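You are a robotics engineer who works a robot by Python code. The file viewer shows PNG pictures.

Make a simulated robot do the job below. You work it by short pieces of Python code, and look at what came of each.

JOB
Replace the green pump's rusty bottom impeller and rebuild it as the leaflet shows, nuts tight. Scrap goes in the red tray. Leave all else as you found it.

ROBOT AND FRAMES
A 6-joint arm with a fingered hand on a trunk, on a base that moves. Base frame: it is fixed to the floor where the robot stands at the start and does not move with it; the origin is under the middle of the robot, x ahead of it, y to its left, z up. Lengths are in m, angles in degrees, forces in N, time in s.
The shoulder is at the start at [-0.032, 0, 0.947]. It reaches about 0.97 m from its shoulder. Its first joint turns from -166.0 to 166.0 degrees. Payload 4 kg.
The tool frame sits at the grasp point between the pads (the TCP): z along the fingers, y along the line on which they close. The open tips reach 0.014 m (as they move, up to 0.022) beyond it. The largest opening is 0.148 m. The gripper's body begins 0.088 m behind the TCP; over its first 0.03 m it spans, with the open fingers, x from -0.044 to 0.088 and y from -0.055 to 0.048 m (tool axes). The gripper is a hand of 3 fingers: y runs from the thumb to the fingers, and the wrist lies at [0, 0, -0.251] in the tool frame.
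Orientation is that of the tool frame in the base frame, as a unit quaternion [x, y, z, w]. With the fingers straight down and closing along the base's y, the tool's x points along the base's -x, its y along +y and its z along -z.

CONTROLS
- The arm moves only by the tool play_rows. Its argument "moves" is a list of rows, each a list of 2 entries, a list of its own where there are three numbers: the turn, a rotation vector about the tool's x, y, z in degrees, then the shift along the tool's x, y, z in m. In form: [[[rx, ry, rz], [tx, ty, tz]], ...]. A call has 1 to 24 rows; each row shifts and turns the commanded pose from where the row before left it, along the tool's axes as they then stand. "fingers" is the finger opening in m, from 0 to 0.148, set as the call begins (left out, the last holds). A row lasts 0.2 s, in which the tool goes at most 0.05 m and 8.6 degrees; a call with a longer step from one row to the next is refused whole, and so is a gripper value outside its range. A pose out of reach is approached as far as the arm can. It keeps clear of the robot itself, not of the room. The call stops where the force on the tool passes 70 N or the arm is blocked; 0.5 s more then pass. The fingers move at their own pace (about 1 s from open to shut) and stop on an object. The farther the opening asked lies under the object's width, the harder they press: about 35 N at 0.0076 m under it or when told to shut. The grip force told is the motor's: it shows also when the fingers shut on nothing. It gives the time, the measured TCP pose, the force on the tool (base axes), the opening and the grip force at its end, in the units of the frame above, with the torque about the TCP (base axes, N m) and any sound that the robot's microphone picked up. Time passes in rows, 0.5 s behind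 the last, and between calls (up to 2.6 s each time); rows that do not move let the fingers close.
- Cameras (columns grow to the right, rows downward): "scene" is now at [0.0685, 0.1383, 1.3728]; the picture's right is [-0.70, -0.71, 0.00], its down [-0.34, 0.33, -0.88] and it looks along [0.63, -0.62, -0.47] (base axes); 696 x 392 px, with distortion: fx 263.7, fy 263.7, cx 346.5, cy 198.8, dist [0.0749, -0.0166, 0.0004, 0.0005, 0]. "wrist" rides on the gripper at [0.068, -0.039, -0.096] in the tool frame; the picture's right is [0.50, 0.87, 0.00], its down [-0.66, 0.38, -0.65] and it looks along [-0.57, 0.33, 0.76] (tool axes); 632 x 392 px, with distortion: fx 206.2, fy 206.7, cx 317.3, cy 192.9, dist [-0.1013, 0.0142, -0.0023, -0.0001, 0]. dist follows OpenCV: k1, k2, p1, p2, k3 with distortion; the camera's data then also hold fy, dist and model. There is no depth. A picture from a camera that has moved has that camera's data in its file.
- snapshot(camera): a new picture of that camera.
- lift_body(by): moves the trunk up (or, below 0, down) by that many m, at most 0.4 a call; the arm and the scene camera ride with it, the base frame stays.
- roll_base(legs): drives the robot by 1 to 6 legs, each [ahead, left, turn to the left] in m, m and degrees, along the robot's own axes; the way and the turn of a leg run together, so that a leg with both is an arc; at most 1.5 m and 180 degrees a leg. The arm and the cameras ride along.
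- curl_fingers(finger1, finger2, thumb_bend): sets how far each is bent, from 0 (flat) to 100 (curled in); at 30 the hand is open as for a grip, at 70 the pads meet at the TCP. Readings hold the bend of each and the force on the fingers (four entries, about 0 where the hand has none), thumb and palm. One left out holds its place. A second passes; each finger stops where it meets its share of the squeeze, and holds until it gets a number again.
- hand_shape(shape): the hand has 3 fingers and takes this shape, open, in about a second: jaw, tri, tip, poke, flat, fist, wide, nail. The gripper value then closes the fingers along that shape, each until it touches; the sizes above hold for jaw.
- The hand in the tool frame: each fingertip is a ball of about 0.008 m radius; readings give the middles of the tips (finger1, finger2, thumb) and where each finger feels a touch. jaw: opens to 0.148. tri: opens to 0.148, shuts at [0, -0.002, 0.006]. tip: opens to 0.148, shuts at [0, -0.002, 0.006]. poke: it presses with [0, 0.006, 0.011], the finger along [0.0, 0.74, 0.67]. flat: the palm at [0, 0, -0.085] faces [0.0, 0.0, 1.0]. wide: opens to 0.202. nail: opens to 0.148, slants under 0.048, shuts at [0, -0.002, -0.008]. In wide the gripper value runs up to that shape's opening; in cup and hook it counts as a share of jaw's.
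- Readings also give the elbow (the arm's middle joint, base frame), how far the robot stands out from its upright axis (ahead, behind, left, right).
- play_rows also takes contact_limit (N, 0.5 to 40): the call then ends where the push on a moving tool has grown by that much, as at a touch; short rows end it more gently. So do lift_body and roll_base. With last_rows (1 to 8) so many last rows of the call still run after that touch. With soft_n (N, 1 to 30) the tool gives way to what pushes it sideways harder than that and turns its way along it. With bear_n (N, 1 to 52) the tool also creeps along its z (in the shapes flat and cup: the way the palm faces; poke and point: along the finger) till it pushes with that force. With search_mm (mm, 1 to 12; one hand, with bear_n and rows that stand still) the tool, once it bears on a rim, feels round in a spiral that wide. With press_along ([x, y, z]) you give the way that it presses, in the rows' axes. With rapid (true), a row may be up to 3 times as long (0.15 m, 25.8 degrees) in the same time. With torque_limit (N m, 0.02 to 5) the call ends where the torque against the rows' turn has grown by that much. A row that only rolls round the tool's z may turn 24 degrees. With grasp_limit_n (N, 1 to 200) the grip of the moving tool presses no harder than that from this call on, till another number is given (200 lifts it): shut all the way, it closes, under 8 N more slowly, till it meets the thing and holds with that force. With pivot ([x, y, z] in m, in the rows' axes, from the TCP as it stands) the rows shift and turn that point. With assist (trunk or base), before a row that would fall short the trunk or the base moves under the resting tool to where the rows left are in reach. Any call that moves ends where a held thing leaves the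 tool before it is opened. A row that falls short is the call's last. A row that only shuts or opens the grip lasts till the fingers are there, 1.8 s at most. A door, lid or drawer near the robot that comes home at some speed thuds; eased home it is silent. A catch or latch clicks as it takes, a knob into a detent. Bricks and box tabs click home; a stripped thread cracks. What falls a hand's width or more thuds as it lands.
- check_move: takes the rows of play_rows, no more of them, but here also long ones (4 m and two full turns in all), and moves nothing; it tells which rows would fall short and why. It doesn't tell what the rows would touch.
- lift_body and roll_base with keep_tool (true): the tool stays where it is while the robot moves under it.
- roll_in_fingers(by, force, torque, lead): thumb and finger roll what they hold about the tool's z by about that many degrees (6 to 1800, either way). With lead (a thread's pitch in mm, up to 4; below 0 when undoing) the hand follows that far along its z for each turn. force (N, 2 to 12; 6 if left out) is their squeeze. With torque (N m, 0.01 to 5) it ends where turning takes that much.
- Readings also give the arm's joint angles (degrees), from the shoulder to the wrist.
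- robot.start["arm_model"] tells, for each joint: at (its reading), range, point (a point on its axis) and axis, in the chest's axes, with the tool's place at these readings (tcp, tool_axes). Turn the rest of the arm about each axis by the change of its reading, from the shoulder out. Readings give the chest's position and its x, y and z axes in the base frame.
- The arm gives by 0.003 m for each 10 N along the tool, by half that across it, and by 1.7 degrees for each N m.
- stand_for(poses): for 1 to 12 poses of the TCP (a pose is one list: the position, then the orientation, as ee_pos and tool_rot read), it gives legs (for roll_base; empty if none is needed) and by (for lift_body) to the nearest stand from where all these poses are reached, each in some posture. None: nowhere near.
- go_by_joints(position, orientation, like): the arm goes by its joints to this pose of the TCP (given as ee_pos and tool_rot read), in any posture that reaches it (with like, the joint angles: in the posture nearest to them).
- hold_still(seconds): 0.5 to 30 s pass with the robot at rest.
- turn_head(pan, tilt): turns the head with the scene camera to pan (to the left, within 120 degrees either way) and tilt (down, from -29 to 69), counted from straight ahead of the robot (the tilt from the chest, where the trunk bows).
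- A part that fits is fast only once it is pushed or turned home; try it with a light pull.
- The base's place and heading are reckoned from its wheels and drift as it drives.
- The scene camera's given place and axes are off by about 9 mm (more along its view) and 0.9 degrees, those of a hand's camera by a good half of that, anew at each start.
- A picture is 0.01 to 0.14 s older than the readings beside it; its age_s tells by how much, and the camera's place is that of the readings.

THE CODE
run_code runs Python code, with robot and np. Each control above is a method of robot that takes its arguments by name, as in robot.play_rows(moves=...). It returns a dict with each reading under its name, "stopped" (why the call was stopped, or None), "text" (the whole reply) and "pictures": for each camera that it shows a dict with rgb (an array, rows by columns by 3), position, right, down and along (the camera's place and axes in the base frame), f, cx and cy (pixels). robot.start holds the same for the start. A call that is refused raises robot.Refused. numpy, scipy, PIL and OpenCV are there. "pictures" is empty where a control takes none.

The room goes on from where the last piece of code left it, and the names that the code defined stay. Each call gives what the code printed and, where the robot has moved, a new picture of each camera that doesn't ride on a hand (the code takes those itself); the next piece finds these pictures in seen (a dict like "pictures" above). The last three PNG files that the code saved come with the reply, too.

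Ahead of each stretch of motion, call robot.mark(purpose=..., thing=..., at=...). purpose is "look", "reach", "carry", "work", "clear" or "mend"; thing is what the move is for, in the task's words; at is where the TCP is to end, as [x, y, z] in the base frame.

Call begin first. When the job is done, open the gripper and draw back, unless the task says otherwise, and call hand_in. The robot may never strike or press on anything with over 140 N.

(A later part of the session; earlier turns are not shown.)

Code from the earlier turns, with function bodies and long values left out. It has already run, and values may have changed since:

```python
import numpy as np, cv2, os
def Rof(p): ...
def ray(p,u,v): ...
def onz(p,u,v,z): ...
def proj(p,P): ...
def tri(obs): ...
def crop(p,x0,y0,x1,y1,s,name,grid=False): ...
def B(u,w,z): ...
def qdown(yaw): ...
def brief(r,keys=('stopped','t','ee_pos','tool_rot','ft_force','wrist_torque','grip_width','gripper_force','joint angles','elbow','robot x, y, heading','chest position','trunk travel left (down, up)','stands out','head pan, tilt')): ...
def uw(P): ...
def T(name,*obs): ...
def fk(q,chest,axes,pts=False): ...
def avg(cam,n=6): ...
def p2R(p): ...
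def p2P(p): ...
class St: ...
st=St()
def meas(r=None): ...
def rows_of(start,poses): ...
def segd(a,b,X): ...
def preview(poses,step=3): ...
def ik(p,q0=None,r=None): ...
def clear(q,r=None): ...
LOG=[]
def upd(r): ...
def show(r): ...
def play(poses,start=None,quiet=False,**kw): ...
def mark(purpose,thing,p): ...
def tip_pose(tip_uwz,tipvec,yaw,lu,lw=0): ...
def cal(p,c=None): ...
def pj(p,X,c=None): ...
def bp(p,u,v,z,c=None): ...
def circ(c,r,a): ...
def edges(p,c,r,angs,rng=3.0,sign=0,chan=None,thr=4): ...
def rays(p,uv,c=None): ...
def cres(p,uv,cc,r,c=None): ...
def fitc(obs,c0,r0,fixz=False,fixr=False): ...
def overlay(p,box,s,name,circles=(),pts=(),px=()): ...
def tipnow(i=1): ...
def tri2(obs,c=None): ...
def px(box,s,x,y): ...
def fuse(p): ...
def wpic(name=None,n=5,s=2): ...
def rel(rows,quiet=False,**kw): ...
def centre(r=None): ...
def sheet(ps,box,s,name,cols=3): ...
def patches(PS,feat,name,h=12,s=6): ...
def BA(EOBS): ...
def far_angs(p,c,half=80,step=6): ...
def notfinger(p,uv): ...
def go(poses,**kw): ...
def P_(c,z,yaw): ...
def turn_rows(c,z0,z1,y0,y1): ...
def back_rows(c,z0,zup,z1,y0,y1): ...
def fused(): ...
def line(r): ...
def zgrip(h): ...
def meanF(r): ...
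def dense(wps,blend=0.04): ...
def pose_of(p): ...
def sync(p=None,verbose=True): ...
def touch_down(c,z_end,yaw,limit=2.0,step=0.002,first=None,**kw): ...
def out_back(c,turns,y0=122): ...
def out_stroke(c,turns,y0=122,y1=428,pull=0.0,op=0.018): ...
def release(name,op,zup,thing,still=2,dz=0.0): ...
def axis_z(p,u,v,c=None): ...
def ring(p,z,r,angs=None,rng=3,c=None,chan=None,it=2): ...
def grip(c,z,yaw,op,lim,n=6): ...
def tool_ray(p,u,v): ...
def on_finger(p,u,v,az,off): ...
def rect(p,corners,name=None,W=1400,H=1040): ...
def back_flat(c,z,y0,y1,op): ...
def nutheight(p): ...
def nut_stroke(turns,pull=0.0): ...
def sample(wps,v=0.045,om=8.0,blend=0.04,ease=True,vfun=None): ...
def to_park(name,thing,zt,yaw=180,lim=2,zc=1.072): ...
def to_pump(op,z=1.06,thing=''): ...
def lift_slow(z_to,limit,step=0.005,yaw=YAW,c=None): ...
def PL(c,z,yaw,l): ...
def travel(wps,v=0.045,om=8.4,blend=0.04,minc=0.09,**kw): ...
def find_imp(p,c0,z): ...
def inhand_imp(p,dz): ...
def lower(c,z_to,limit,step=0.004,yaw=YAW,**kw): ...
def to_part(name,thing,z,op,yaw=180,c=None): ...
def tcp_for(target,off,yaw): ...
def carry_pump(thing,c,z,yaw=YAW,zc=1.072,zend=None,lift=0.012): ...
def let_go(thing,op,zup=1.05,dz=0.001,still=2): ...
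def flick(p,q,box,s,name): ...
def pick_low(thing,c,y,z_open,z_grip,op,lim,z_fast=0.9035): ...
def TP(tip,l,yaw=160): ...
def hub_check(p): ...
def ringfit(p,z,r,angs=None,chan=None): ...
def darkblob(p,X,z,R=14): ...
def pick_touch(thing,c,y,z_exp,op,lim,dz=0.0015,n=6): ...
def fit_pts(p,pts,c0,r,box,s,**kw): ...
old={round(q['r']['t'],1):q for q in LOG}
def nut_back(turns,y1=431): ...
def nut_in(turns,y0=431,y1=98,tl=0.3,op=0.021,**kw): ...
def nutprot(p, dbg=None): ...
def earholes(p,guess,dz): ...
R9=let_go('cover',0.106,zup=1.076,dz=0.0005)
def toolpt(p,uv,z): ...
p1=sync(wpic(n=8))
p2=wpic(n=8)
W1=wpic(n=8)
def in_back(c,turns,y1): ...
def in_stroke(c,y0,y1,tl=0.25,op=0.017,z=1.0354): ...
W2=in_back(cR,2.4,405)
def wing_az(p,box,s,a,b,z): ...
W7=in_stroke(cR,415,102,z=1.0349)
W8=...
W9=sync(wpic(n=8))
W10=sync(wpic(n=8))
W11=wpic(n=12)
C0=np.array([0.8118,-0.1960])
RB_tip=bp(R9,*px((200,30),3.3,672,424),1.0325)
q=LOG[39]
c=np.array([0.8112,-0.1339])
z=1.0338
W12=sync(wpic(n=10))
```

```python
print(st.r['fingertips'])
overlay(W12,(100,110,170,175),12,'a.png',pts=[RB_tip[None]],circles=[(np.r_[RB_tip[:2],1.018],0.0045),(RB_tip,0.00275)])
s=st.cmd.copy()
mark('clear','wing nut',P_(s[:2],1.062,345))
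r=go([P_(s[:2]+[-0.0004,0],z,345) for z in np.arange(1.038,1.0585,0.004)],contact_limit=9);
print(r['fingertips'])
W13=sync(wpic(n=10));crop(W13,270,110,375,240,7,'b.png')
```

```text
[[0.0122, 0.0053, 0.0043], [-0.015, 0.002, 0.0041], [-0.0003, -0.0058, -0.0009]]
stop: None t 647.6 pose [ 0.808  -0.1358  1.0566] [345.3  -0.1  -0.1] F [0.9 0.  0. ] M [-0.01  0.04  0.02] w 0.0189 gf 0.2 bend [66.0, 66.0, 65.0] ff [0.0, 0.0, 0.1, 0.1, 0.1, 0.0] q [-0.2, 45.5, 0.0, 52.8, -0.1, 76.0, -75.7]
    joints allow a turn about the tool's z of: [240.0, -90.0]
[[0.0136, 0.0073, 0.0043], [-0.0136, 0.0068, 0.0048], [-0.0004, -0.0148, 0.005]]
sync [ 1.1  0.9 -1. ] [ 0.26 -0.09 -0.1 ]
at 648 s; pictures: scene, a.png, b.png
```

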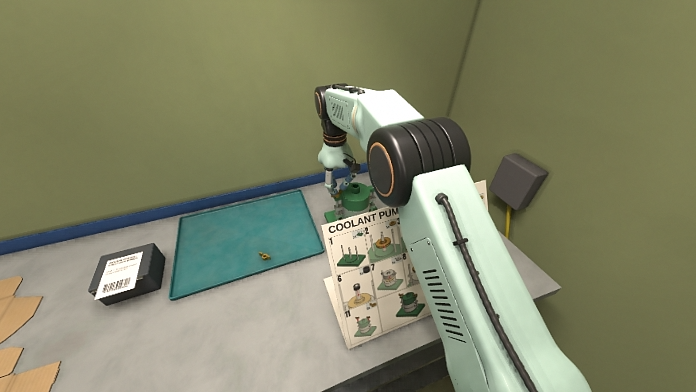

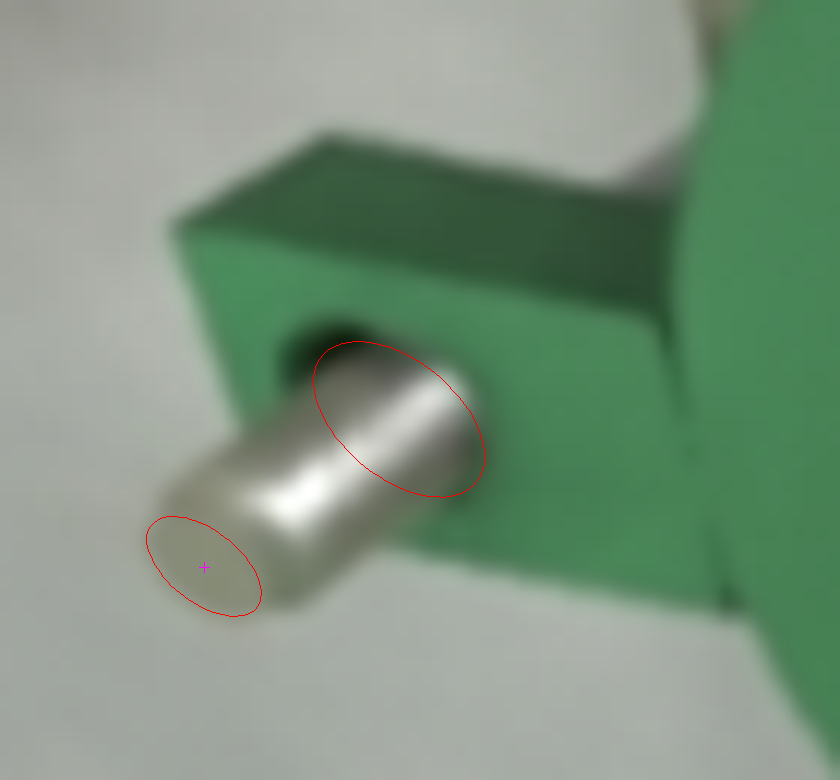

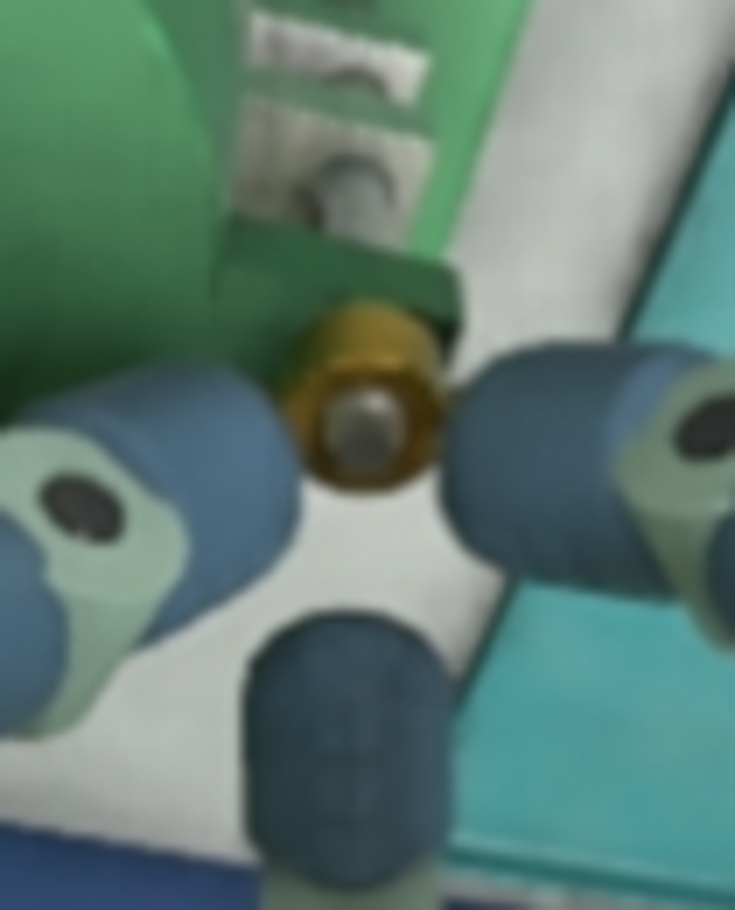

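```python
c=np.array([0.7651,0.1131]);yB=340
mark('reach','wing nut',P_(c,0.93,yB))
s=st.cmd
r=travel([P_(s[:2]+[0,0.012],1.066,s[3]),P_((0.785,0.02),1.05,343),P_(c,0.98,yB),P_(c,0.93,yB)],blend=[0.008,0.06,0.04],fingers=0.034,quiet=True);line(r)
p=sync(wpic(n=10))
crop(p,270,110,375,220,8,'a.png')
print(np.round(st.cmd,4))
```

```text
None 649.9 [0.7654 0.1129 0.9291] 340.4 F [-0.5  0.1 -0.3] Mz -0.01 w 0.0349 ff [0.0, 0.0, 0.1] []
sync [ 0.8  0.4 -0.8] [ 0.32 -0.13 -0.16]
[  0.7659   0.1135   0.9292 340.3205  -0.1287  -0.1623]
at 650 s; pictures: scene, a.png
```

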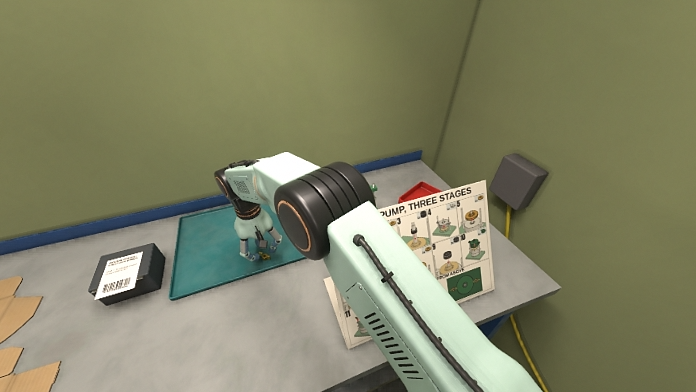

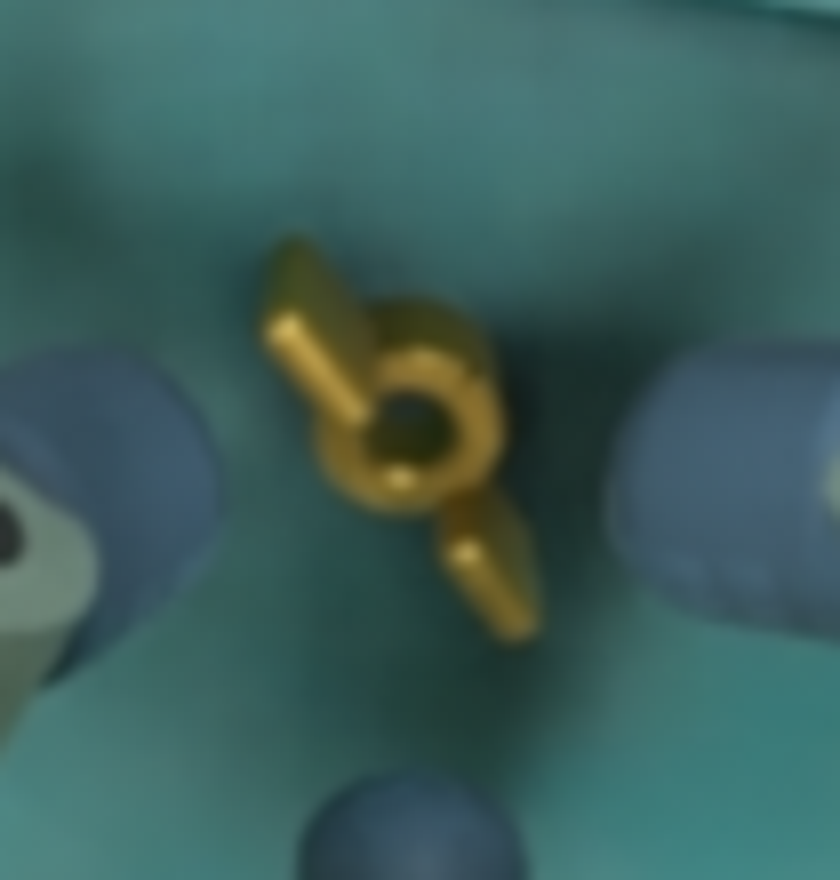

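```python
box=(270,110)
h=bp(p,*px(box,8,410,430),0.8955);az=wing_az(p,box,8,(278,325),(520,632),0.904);print(np.round(h,4),az)
yB=round(st.cmd[3]-az[1],1);cB=tcp_for(h[:2],np.array([0.0008,0.0005]),yB);print(cB,yB)
mark('reach','wing nut',P_(cB,0.8972,yB))
r=go(list(sample([st.cmd,P_(cB,0.92,yB),P_(cB,0.9005,yB)],v=0.010,blend=0.003)),quiet=True);line(r)
p1b=sync(wpic(n=10))
sheet([p1b,p1],(270,130,375,240),7,'a.png',cols=2)
```

```text
[0.7649 0.113  0.8955] (np.float64(-63.8), np.float64(-3.8), np.float64(0.0375))
[0.7656 0.1123] 344.1
None 651.1 [0.7651 0.1113 0.9002] 343.9 F [-0.1 -0.   0.3] Mz -0.03 w 0.0349 ff [0.0, 0.1, 0.0] []
sync [ 0.1 -0.5 -0.4] [-0.18  0.08  0.29]
at 651 s; pictures: scene, a.png
```

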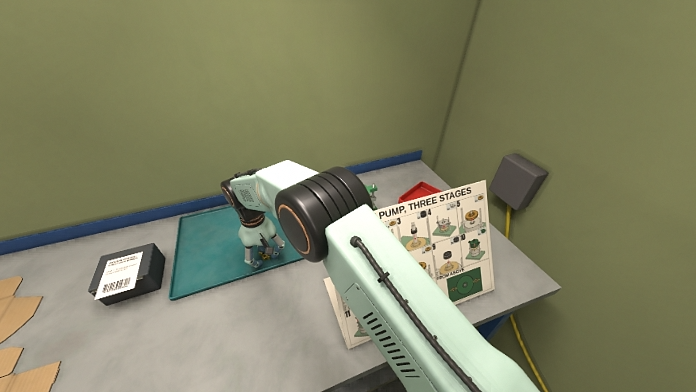

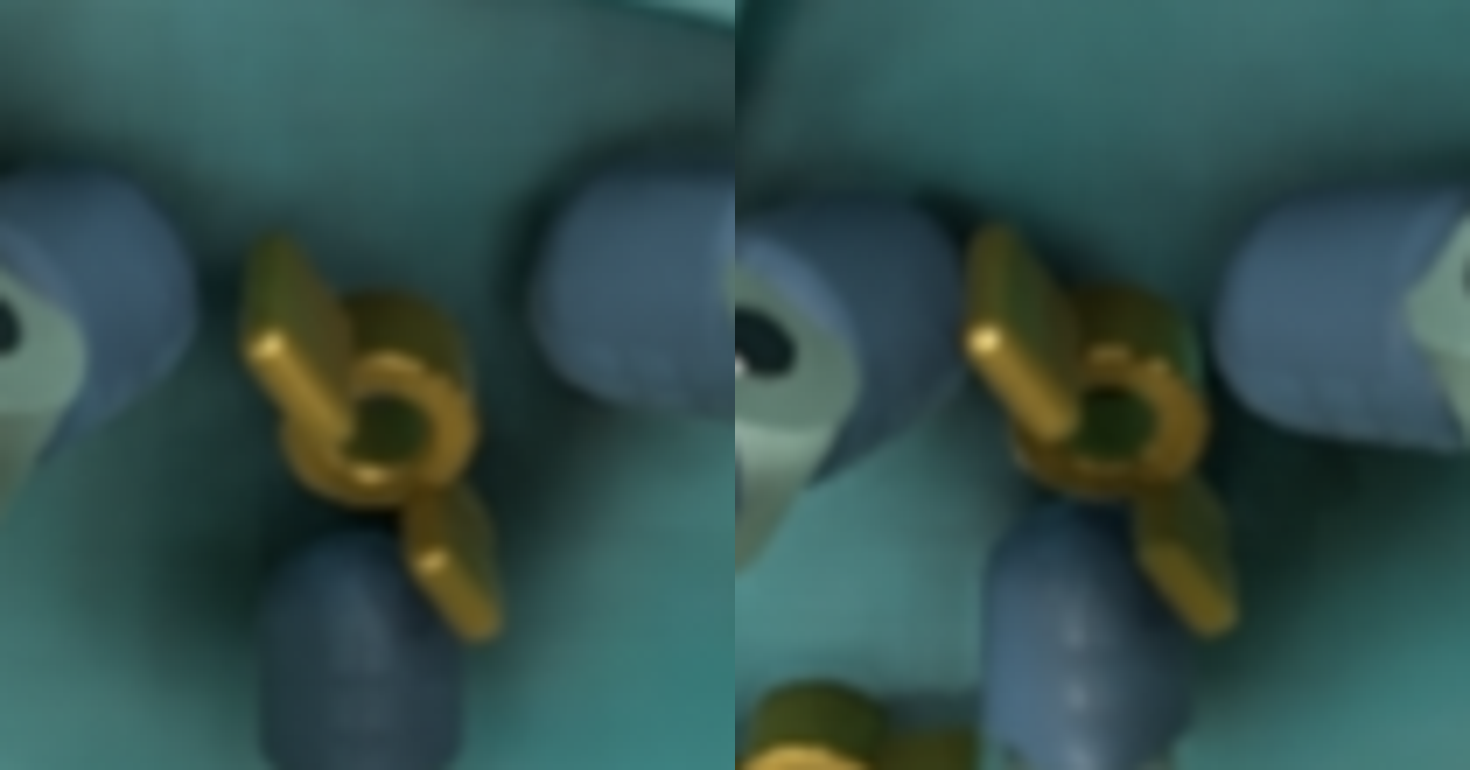

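```python
uv=px((270,130),7,381,430);h=bp(p1b,*uv,0.8955)
cB=tcp_for(h[:2],np.array([0.0008,0.0005]),yB);print(cB,np.round(st.cmd,4))
r=grip(cB,0.8972,yB,0.015,10,n=5)
p2b=wpic(n=8);print(np.round(pose_of(p2b),4))
sheet([p2b,p2],(260,130,380,240),6,'a.png',cols=2)
```

```text
[0.7661 0.1125] [  0.7657   0.1118   0.9001 343.9216   0.0825   0.2872]
stop: None t 652.4 pose [0.7646 0.1123 0.8968] [343.8  -0.2  -0. ] F [-0.3  1.5  2.2] M [0.03 0.03 0.04] w 0.0186 gf 9.7 bend [67.0, 68.0, 65.0] ff [10.0, 6.9, 0.0, 0.0, 5.9, 0.0] q [-22.3, 56.1, 0.0, 59.9, -2.7, 58.8, -51.0]
    mean force: [-0.16, -0.31, 1.94] | touch: [[0.0093, 0.0043, 0.0066], [-0.0069, 0.004, 0.0044], [0.0017, -0.0098, 0.0055]] | joints allow a turn about the tool's z of: [220.0, -120.0]
   tips [[0.0129, 0.0067, 0.0053], [-0.0114, 0.0053, 0.0043], [0.0005, -0.0153, 0.0044]] (array([ 0.0012, -0.0012]), 0.014136083357001141) [-0.0366 -0.3469  1.94  ]
[  0.7656   0.1133   0.898  343.8897  -0.1193  -0.1292]
at 652 s; pictures: scene, a.png
```

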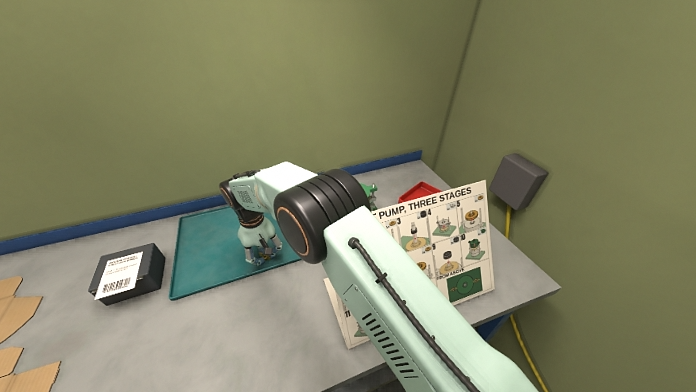

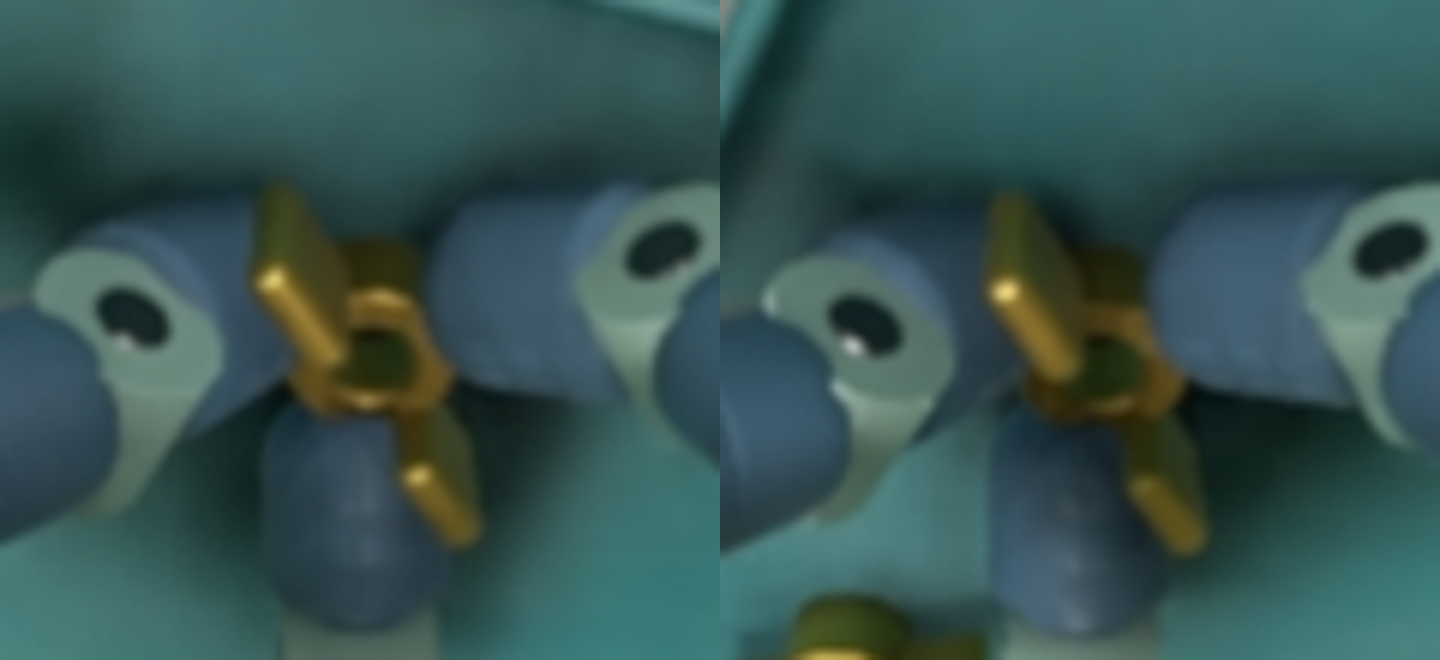

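```python
offB=toolpt(p2b,px((260,130),6,374,355),0.003);print(offB)
rodB=np.array([0.8130,-0.2570])
cT=tcp_for(rodB,offB,425);print(cT)
s=st.cmd.copy()
mark('carry','wing nut',P_(cT,1.037,425))
r=travel([P_(s[:2],s[2]+0.035,s[3]),P_((0.785,0.0),1.075,s[3]+35),P_(cT+[0,0.01],1.078,421),P_(cT,1.055,425)],v=0.04,om=8.4,blend=[0.015,0.06,0.015],quiet=True);line(r)
p=sync(wpic(n=10));print(np.round(st.cmd,4),centre(),st.r['joint angles'])
crop(p,285,135,355,215,12,'a.png')
```

```text
[ 0.0026 -0.0014  0.003 ]
[ 0.8128 -0.2541]
None 655.7 [ 0.8127 -0.2544  1.0584] 425.1 F [-0.6  0.4 -0.3] Mz 0.0 w 0.0187 ff [9.0, 7.2, 7.1] []
sync [-0.1  0.3  3.7] [-0.02 -0.11  0.21]
[  0.8127  -0.2538   1.0587 424.9849  -0.1076   0.2069] (array([ 0.0012, -0.0012]), 0.014136083357001141) [10.3, 49.2, 0.0, 45.6, 1.2, 79.6, -166.1]
at 656 s; pictures: scene, a.png
```

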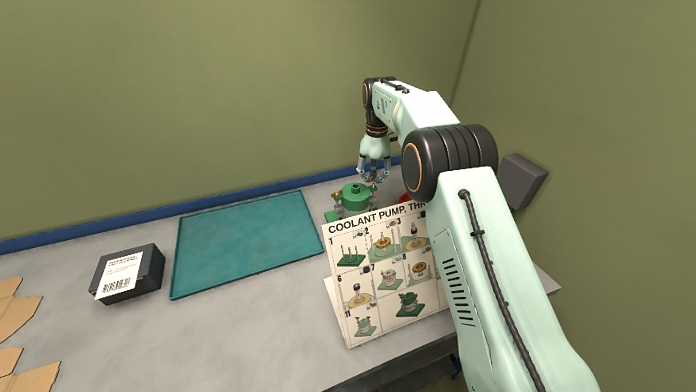

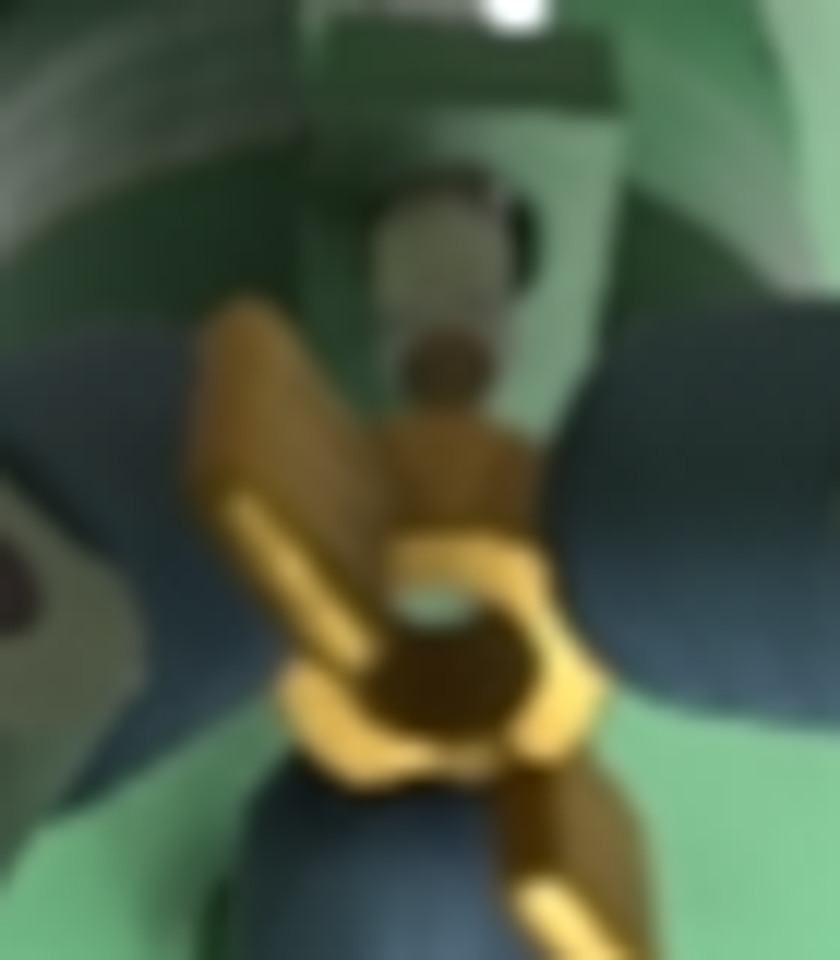

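```python
box=(285,135)
ear=bp(p,*px(box,12,452,240),1.018);rodx=bp(p,*px(box,12,443,250),1.018);hub=bp(p,*px(box,12,444,660),p['P'][2]-0.003)
print(np.round(ear,4),np.round(rodx,4),np.round(hub,4),np.round(p['P'],4))
d=rodx[:2]-hub[:2];print(d)
assert np.linalg.norm(d)<0.003
cT=st.cmd[:2]+d*0.8
r=go([P_(cT,1.055,425),P_(cT,1.052,425)]+[P_(cT,z,425) for z in np.arange(1.049,1.0325,-0.002)],contact_limit=2.5);
p=wpic(n=8);print(np.round(pose_of(p),4),centre())
sheet([p,old.get(598.8,LOG[20])],(260,130,380,240),6,'a.png',cols=2)
```

```text
[ 0.8121 -0.2576  1.018 ] [ 0.8126 -0.2569  1.018 ] [ 0.813  -0.256   1.0557] [ 0.8127 -0.2538  1.0587]
[-0.0004 -0.0009]
stop: stopped in row 7: the force on the tool changed by as much as was asked; the commanded pose now lies on the row's line, as far along as the tool got t 657.5 pose [ 0.8102 -0.2554  1.0439] [424.8   0.1  -0.2] F [ 1.1 -0.7  0.3] M [-0.04  0.01  0.  ] w 0.0192 gf 10.2 bend [67.0, 69.0, 65.0] ff [9.1, 7.2, 0.1, 0.0, 7.7, 0.1] q [10.3, 48.9, 0.0, 48.4, 0.8, 76.8, -166.0]
    touch: [[0.0088, 0.0031, 0.0036], [-0.0055, 0.004, 0.004], [0.002, -0.0105, 0.0042]] | joints allow a turn about the tool's z of: [330.0, 0.0] | stopped in row 7: the force on the tool changed by as much as was asked; the commanded pose now lies on the row's line, as far along as the tool got
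[  0.8111  -0.2548   1.0453 424.8674   0.0741  -0.2449] (array([ 0.0012, -0.0012]), 0.014136083357001141)
at 658 s; pictures: scene, a.png
```

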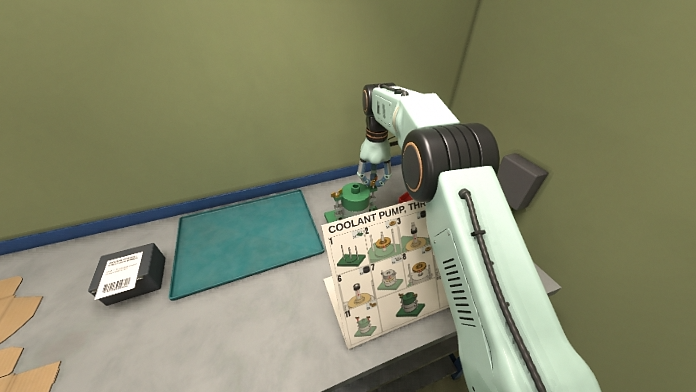

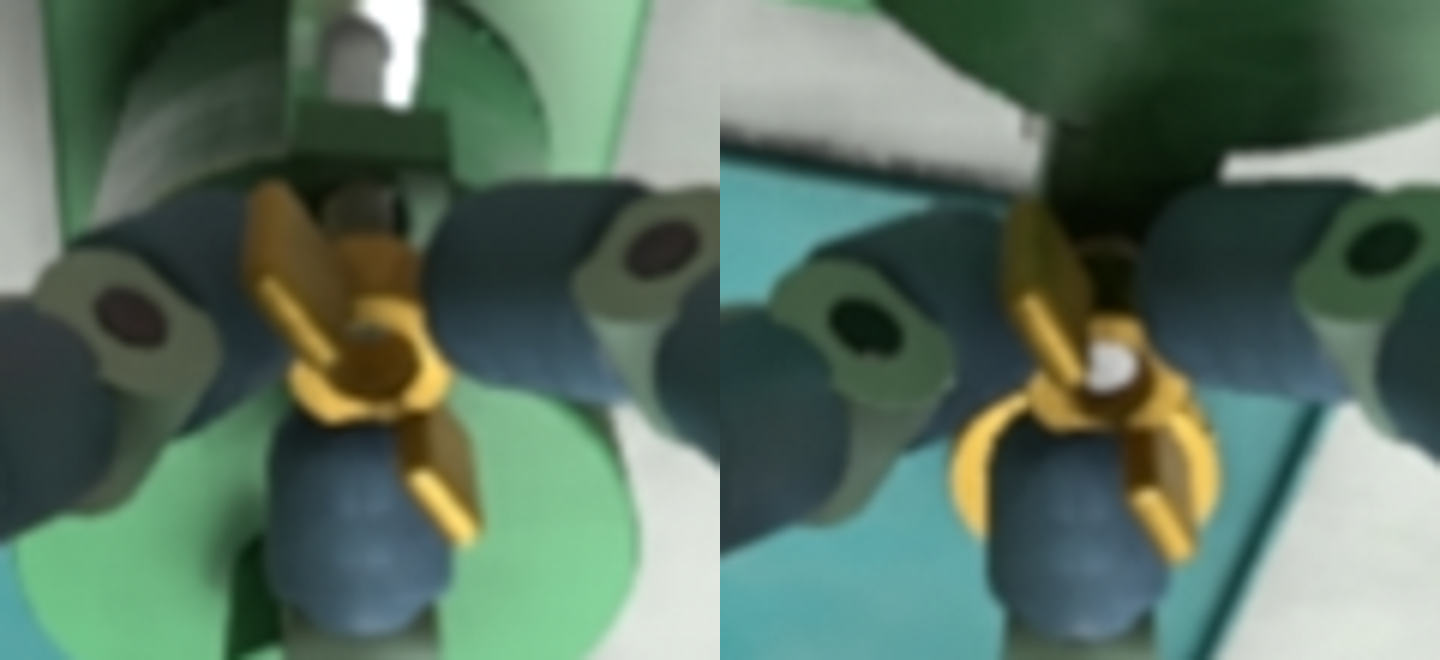

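```python
sync(p)
cT=st.cmd[:2]+np.array([0.0014,-0.0003])
r=go([P_(cT,st.cmd[2]+0.0002,425)]+[P_(cT,z,425) for z in np.arange(1.0435,1.0325,-0.0018)],contact_limit=3);
p=wpic(n=8);print(np.round(pose_of(p),4),centre())
pA=[q for q in LOG if q['r']['t']==598.8][0]
sheet([p,pA],(260,130,380,240),6,'a.png',cols=2)
```

```text
sync [-1.2 -0.3 12.3] [-0.13  0.07 -0.24]
stop: stopped in row 8: the force on the tool changed by as much as was asked; the commanded pose now lies on the row's line, as far along as the tool got t 659.6 pose [ 0.8118 -0.2561  1.0357] [424.8   0.1  -0.2] F [-0.5 -1.   1. ] M [ 0.03  0.   -0.05] w 0.0193 gf 10.1 bend [67.0, 69.0, 65.0] ff [9.5, 7.0, 0.1, 0.0, 7.7, 0.0] q [10.3, 49.5, 0.0, 48.5, 0.8, 76.1, -166.0]
    touch: [[0.0088, 0.0029, 0.0054], [-0.0059, 0.005, 0.0035], [0.0018, -0.0097, 0.004]] | joints allow a turn about the tool's z of: [330.0, 0.0] | stopped in row 8: the force on the tool changed by as much as was asked; the commanded pose now lies on the row's line, as far along as the tool got
[  0.8123  -0.2555   1.037  424.8472   0.0668  -0.2366] (array([ 0.0007, -0.0009]), 0.014364860085947367)
at 660 s; pictures: scene, a.png
```

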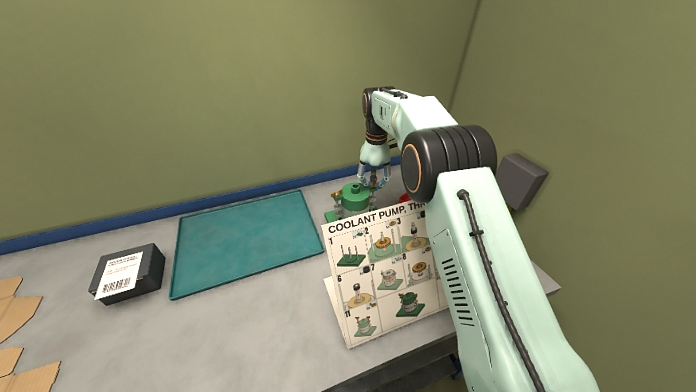

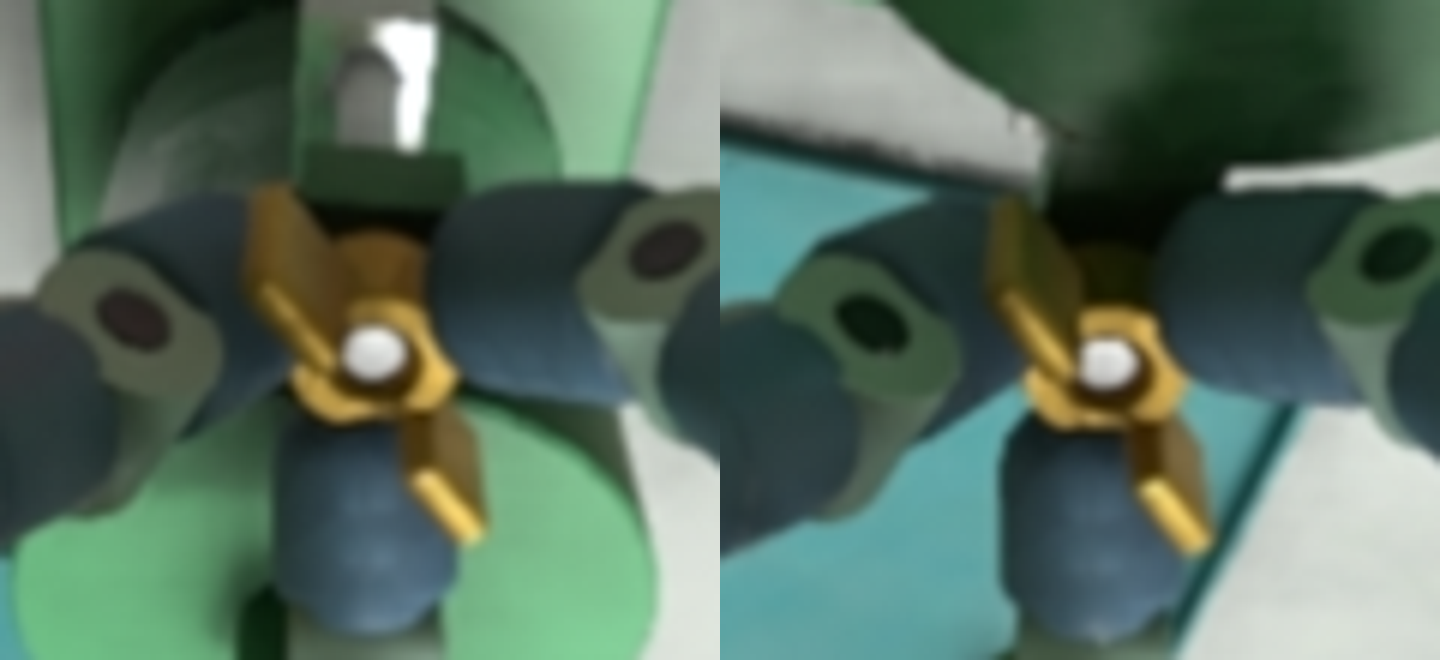

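```python
sync(p);s=st.cmd.copy();c=s[:2];z0=s[2]-0.0006
pv=toolpt(p,px((260,130),6,375,354),s[2]-1.0325);print(pv,np.round(bp(p,*px((260,130),6,375,354),1.0325),4))
mark('work','wing nut',P_(rodB,1.0345,92))
r=go([P_(c,z0,425)]+turn_rows(c,z0,z0-0.0009,425,92),torque_limit=0.3,pivot=[float(pv[0]),float(pv[1]),0.0]);
V1=sync(wpic(n=8))
cRB=np.array([0.8126,-0.2571])
if r['stopped'] is None:
    V2=in_back(cRB,3.2,395)
sheet([V1,V2,W2],(280,150,365,230),6,'a.png',cols=3)
```

```text
sync [-0.2 -0.5  4.3] [-0.15  0.07 -0.24]
[ 0.0017 -0.0008  0.0045] [ 0.8123 -0.2574  1.0325]
stop: None t 663.1 pose [ 0.8102 -0.2563  1.0351] [92.1 -0.2  0.5] F [-1.7 -1.   2.4] M [0.   0.   0.02] w 0.0181 gf 10.1 bend [67.0, 69.0, 65.0] ff [10.5, 4.6, 0.0, 0.0, 9.0, 0.0] q [10.5, 49.8, 0.0, 48.3, 1.5, 76.4, 166.4]
    touch: [[0.0101, 0.0029, 0.0051], [-0.0046, 0.0025, 0.0033], [0.0029, -0.0109, 0.0048]] | joints allow a turn about the tool's z of: [0.0, -330.0]
sync [-2.1  0.4 -0.7] [ 0.1  -0.21  0.5 ]
None 667.3 [ 0.8139 -0.2577  1.0341] 395.1 F [0.5 0.1 0.3] Mz -0.04 w 0.0395 ff [0.0, 0.1, 0.0] []
sync [ 1.6  0.1 -1.5] [ 0.04  0.23 -0.06]
at 667 s; pictures: scene, a.png
```

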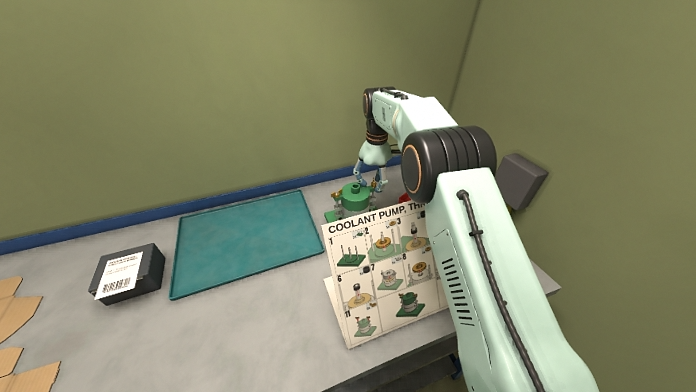

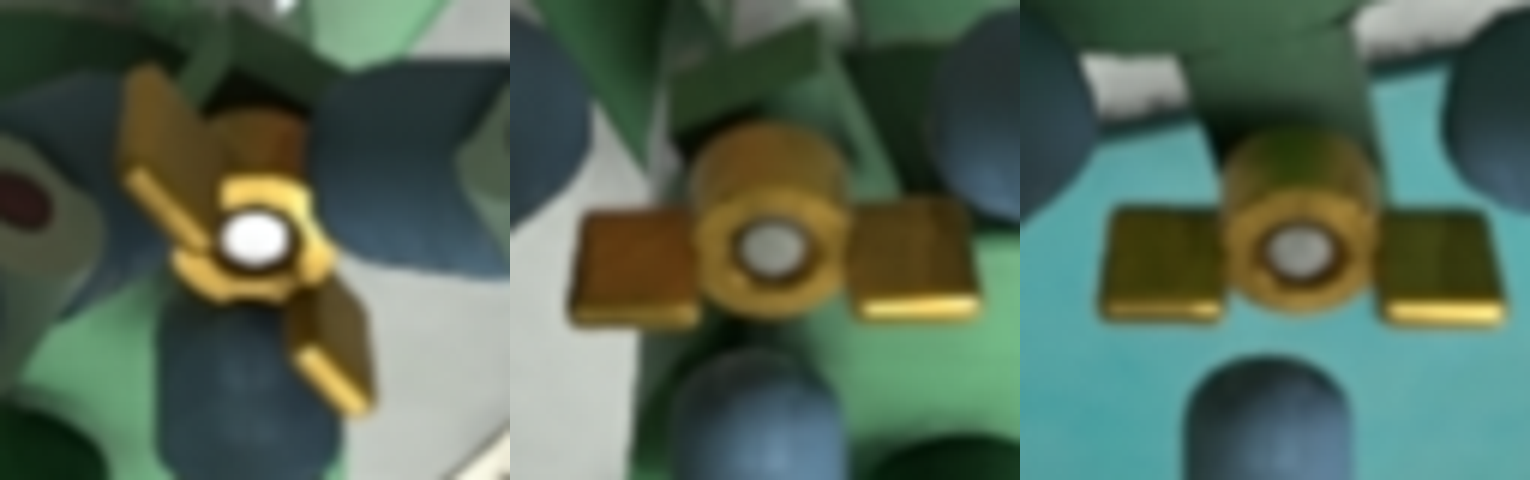

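```python
V2=wpic(n=14)
sheet([p,V1,V2,pA,W1,W2],(300,168,348,212),11,'a.png',cols=3)
print(np.round(pose_of(V2),4),np.round(pose_of(W2),4))
```

```text
[  0.8142  -0.257    1.0347 395.0424   0.2319  -0.064 ] [  0.8138  -0.134    1.0358 405.2954   0.3777   0.1131]
at 667 s; pictures: a.png
```

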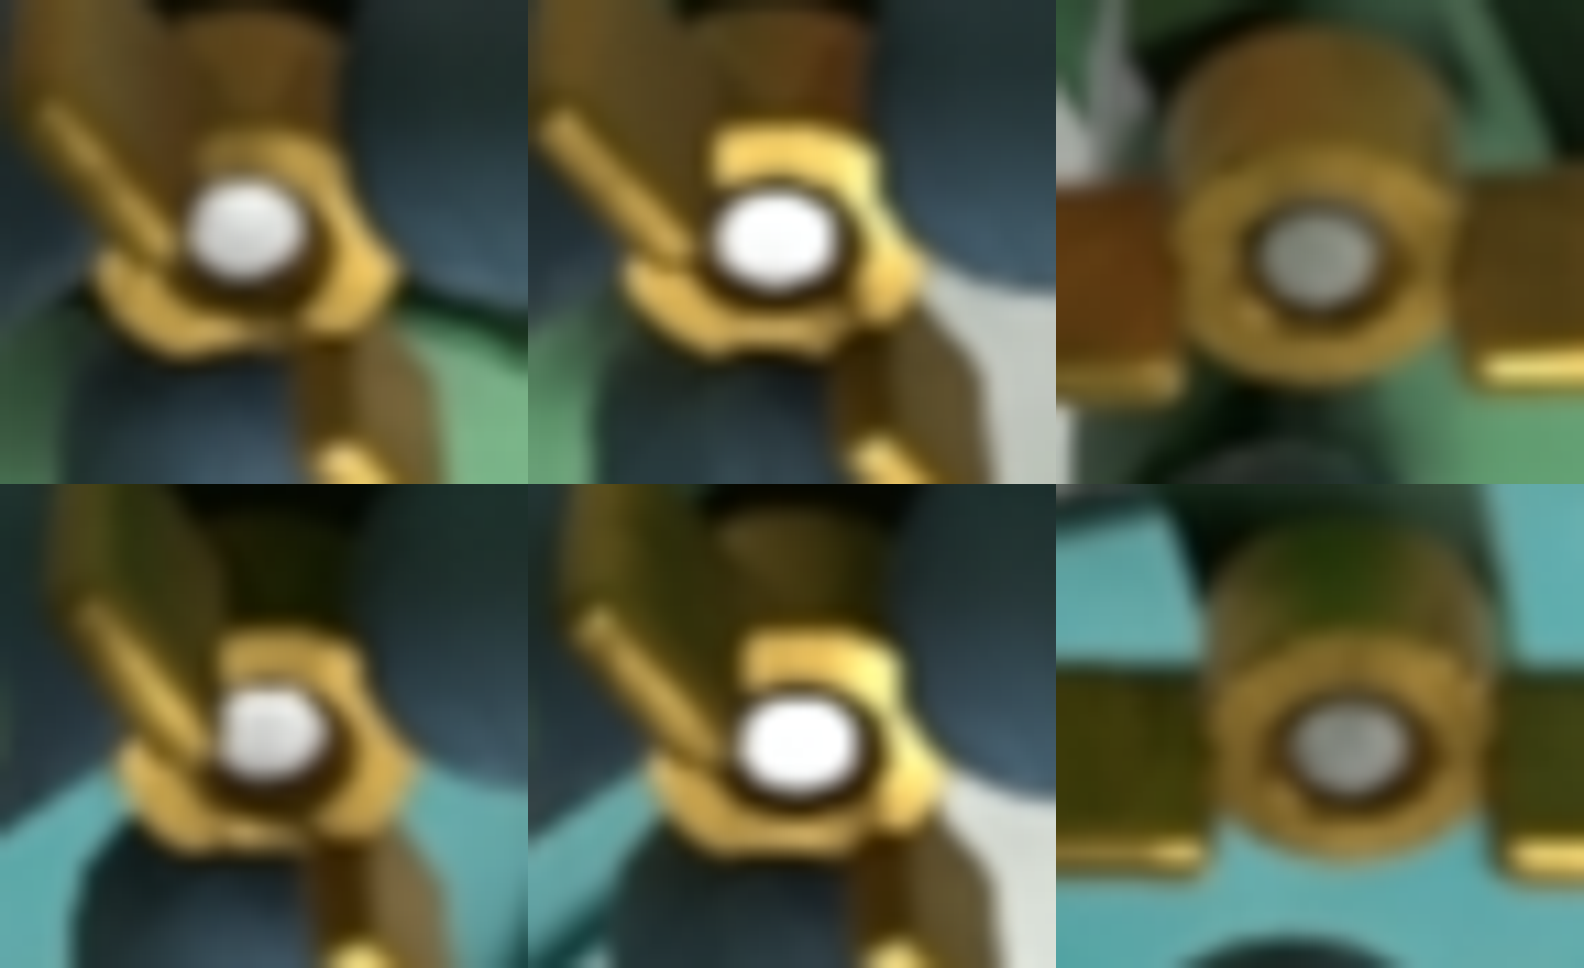

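```python
mark('work','wing nut',P_(cRB,1.0345,92))
out=[]
V3=in_stroke(cRB,395,92,z=1.0356)
if st.r['stopped'] is None:
    V4=in_back(cRB,2.4,399);V5=in_stroke(cRB,399,92,z=1.0352);out+=[V4,V5]
if st.r['stopped'] is None:
    V6=in_back(cRB,1.6,401);V7=in_stroke(cRB,401,92,z=1.0348);out+=[V6,V7]
sheet([V3]+out+[W7],(280,150,365,230),6,'a.png',cols=3)
```

```text
None 670.6 [ 0.8111 -0.2598  1.0357] 92.1 F [-1.3 -5.4 -0.2] Mz 0.05 w 0.0244 ff [10.0, 5.2, 4.1] []
sync [-1.5 -2.2  1. ] [-0.03  0.03 -0.37]
None 674.9 [ 0.8136 -0.2559  1.0354] 399.2 F [1.1 0.5 0.3] Mz 0.02 w 0.0405 ff [0.0, 0.1, 0.1] []
sync [ 1.4  2.2 -0.4] [ 0.25 -0.24  0.13]
None 678.3 [ 0.8122 -0.2576  1.0344] 92.0 F [ 0.2 -0.2 -0.2] Mz 0.04 w 0.0217 ff [5.7, 2.8, 4.0] []
sync [-0.9  0.2  0.5] [-0.08  0.07  0.13]
None 682.6 [ 0.8127 -0.2567  1.038 ] 401.1 F [ 0.5  0.7 -0.3] Mz -0.01 w 0.0398 ff [0.2, 0.0, 0.1] []
sync [-0.1  1.   1.6] [0.09 0.   0.19]
None 686.0 [ 0.8139 -0.2577  1.0353] 91.9 F [0.9 0.1 0.9] Mz 0.07 w 0.021 ff [5.8, 7.1, 2.9] []
sync [ 0.6 -0.4  1.4] [-0.14  0.03 -0.11]
at 686 s; pictures: scene, a.png
```

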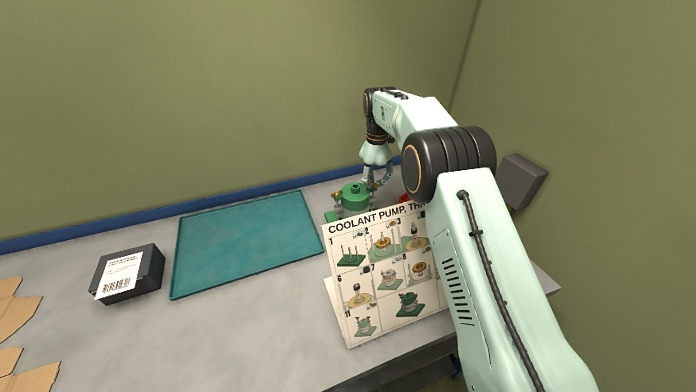

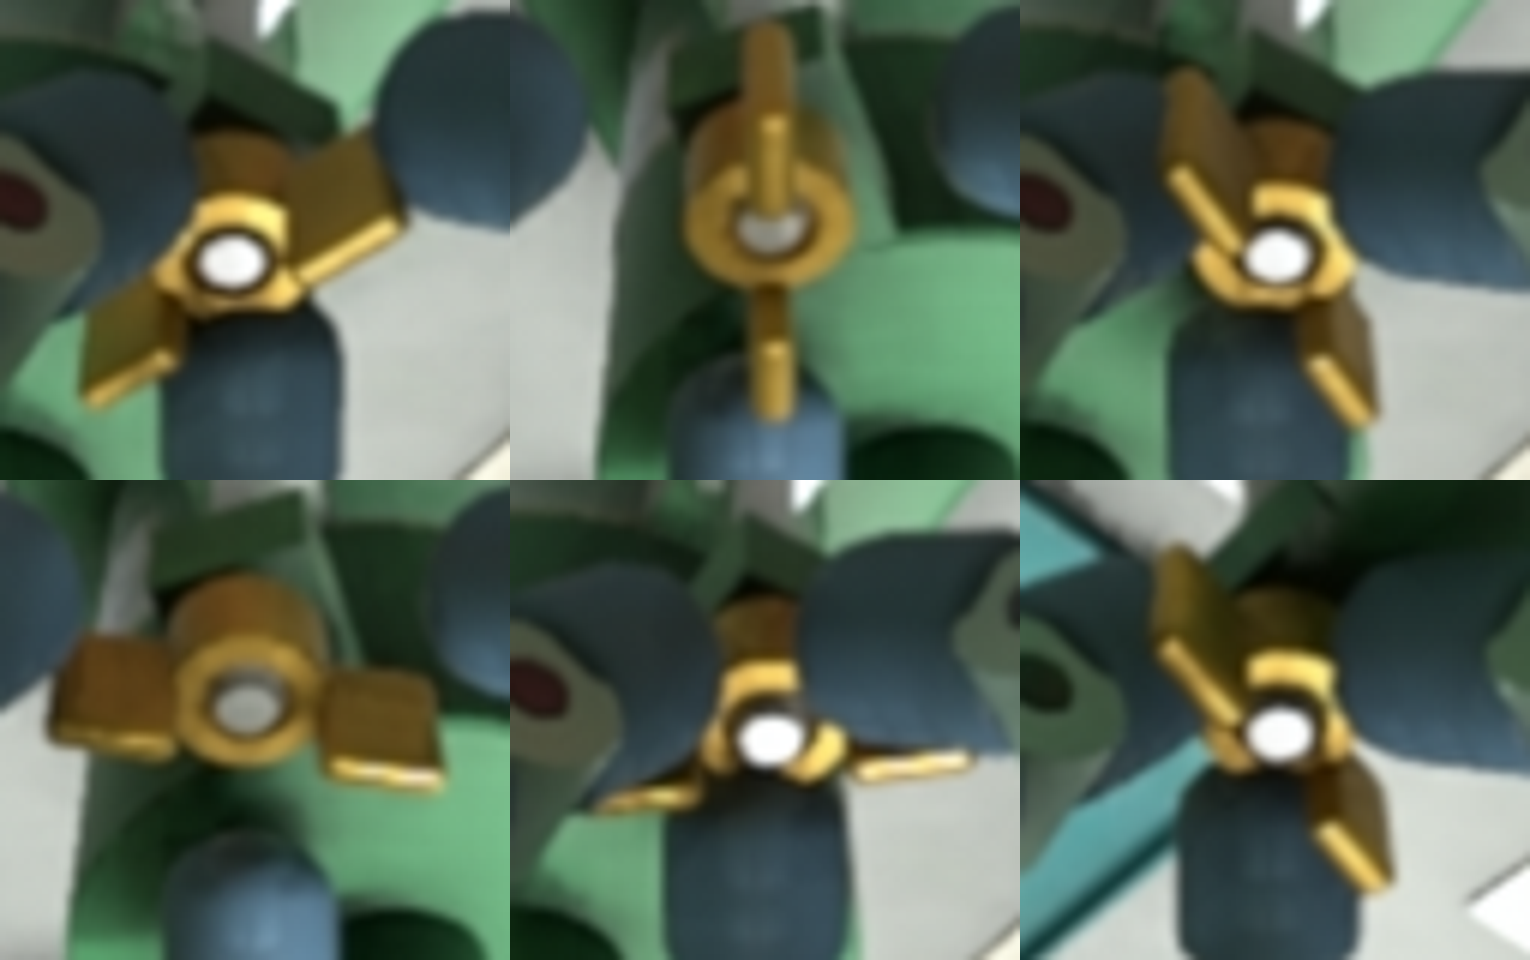

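```python
az=wing_az(V7,(280,150),6,(458,280),(90,327),1.038);print(az)
y0=round(92+300-az[1])
V8=in_back(cRB,0.9,y0)
z=1.0344
rows=[P_(cRB,z,y0)]*2+turn_rows(cRB,z,z-0.0004,y0,92)
r=go(rows,fingers=0.017,torque_limit=0.2);
V9=sync(wpic(n=8))
sheet([V8,V9,W9],(280,150,365,230),6,'a.png',cols=3)
```

```text
(np.float64(49.9), np.float64(-10.1), np.float64(0.0363))
None 690.3 [ 0.8119 -0.2588  1.034 ] 401.9 F [0.6 0.  0.5] Mz -0.01 w 0.0415 ff [0.1, 0.0, 0.0] []
sync [-0.4 -1.1 -1.9] [-0.05 -0.1   0.15]
stop: None t 694.0 pose [ 0.8103 -0.2592  1.0352] [91.9 -0.3 -0.4] F [-3.8 -2.2  0.5] M [-0.04  0.    0.02] w 0.0178 gf 5.1 bend [68.0, 67.0, 65.0] ff [3.8, 7.1, 0.0, 0.1, 4.8, 0.0] q [10.5, 49.9, 0.0, 48.0, 0.8, 76.5, 166.8]
    touch: [[0.0065, 0.0038, 0.006], [-0.0091, 0.004, 0.005], [-0.0016, -0.0087, 0.0064]] | joints allow a turn about the tool's z of: [0.0, -340.0]
sync [-1.9 -1.1  1.5] [-0.12 -0.27 -0.28]
at 694 s; pictures: scene, a.png
```

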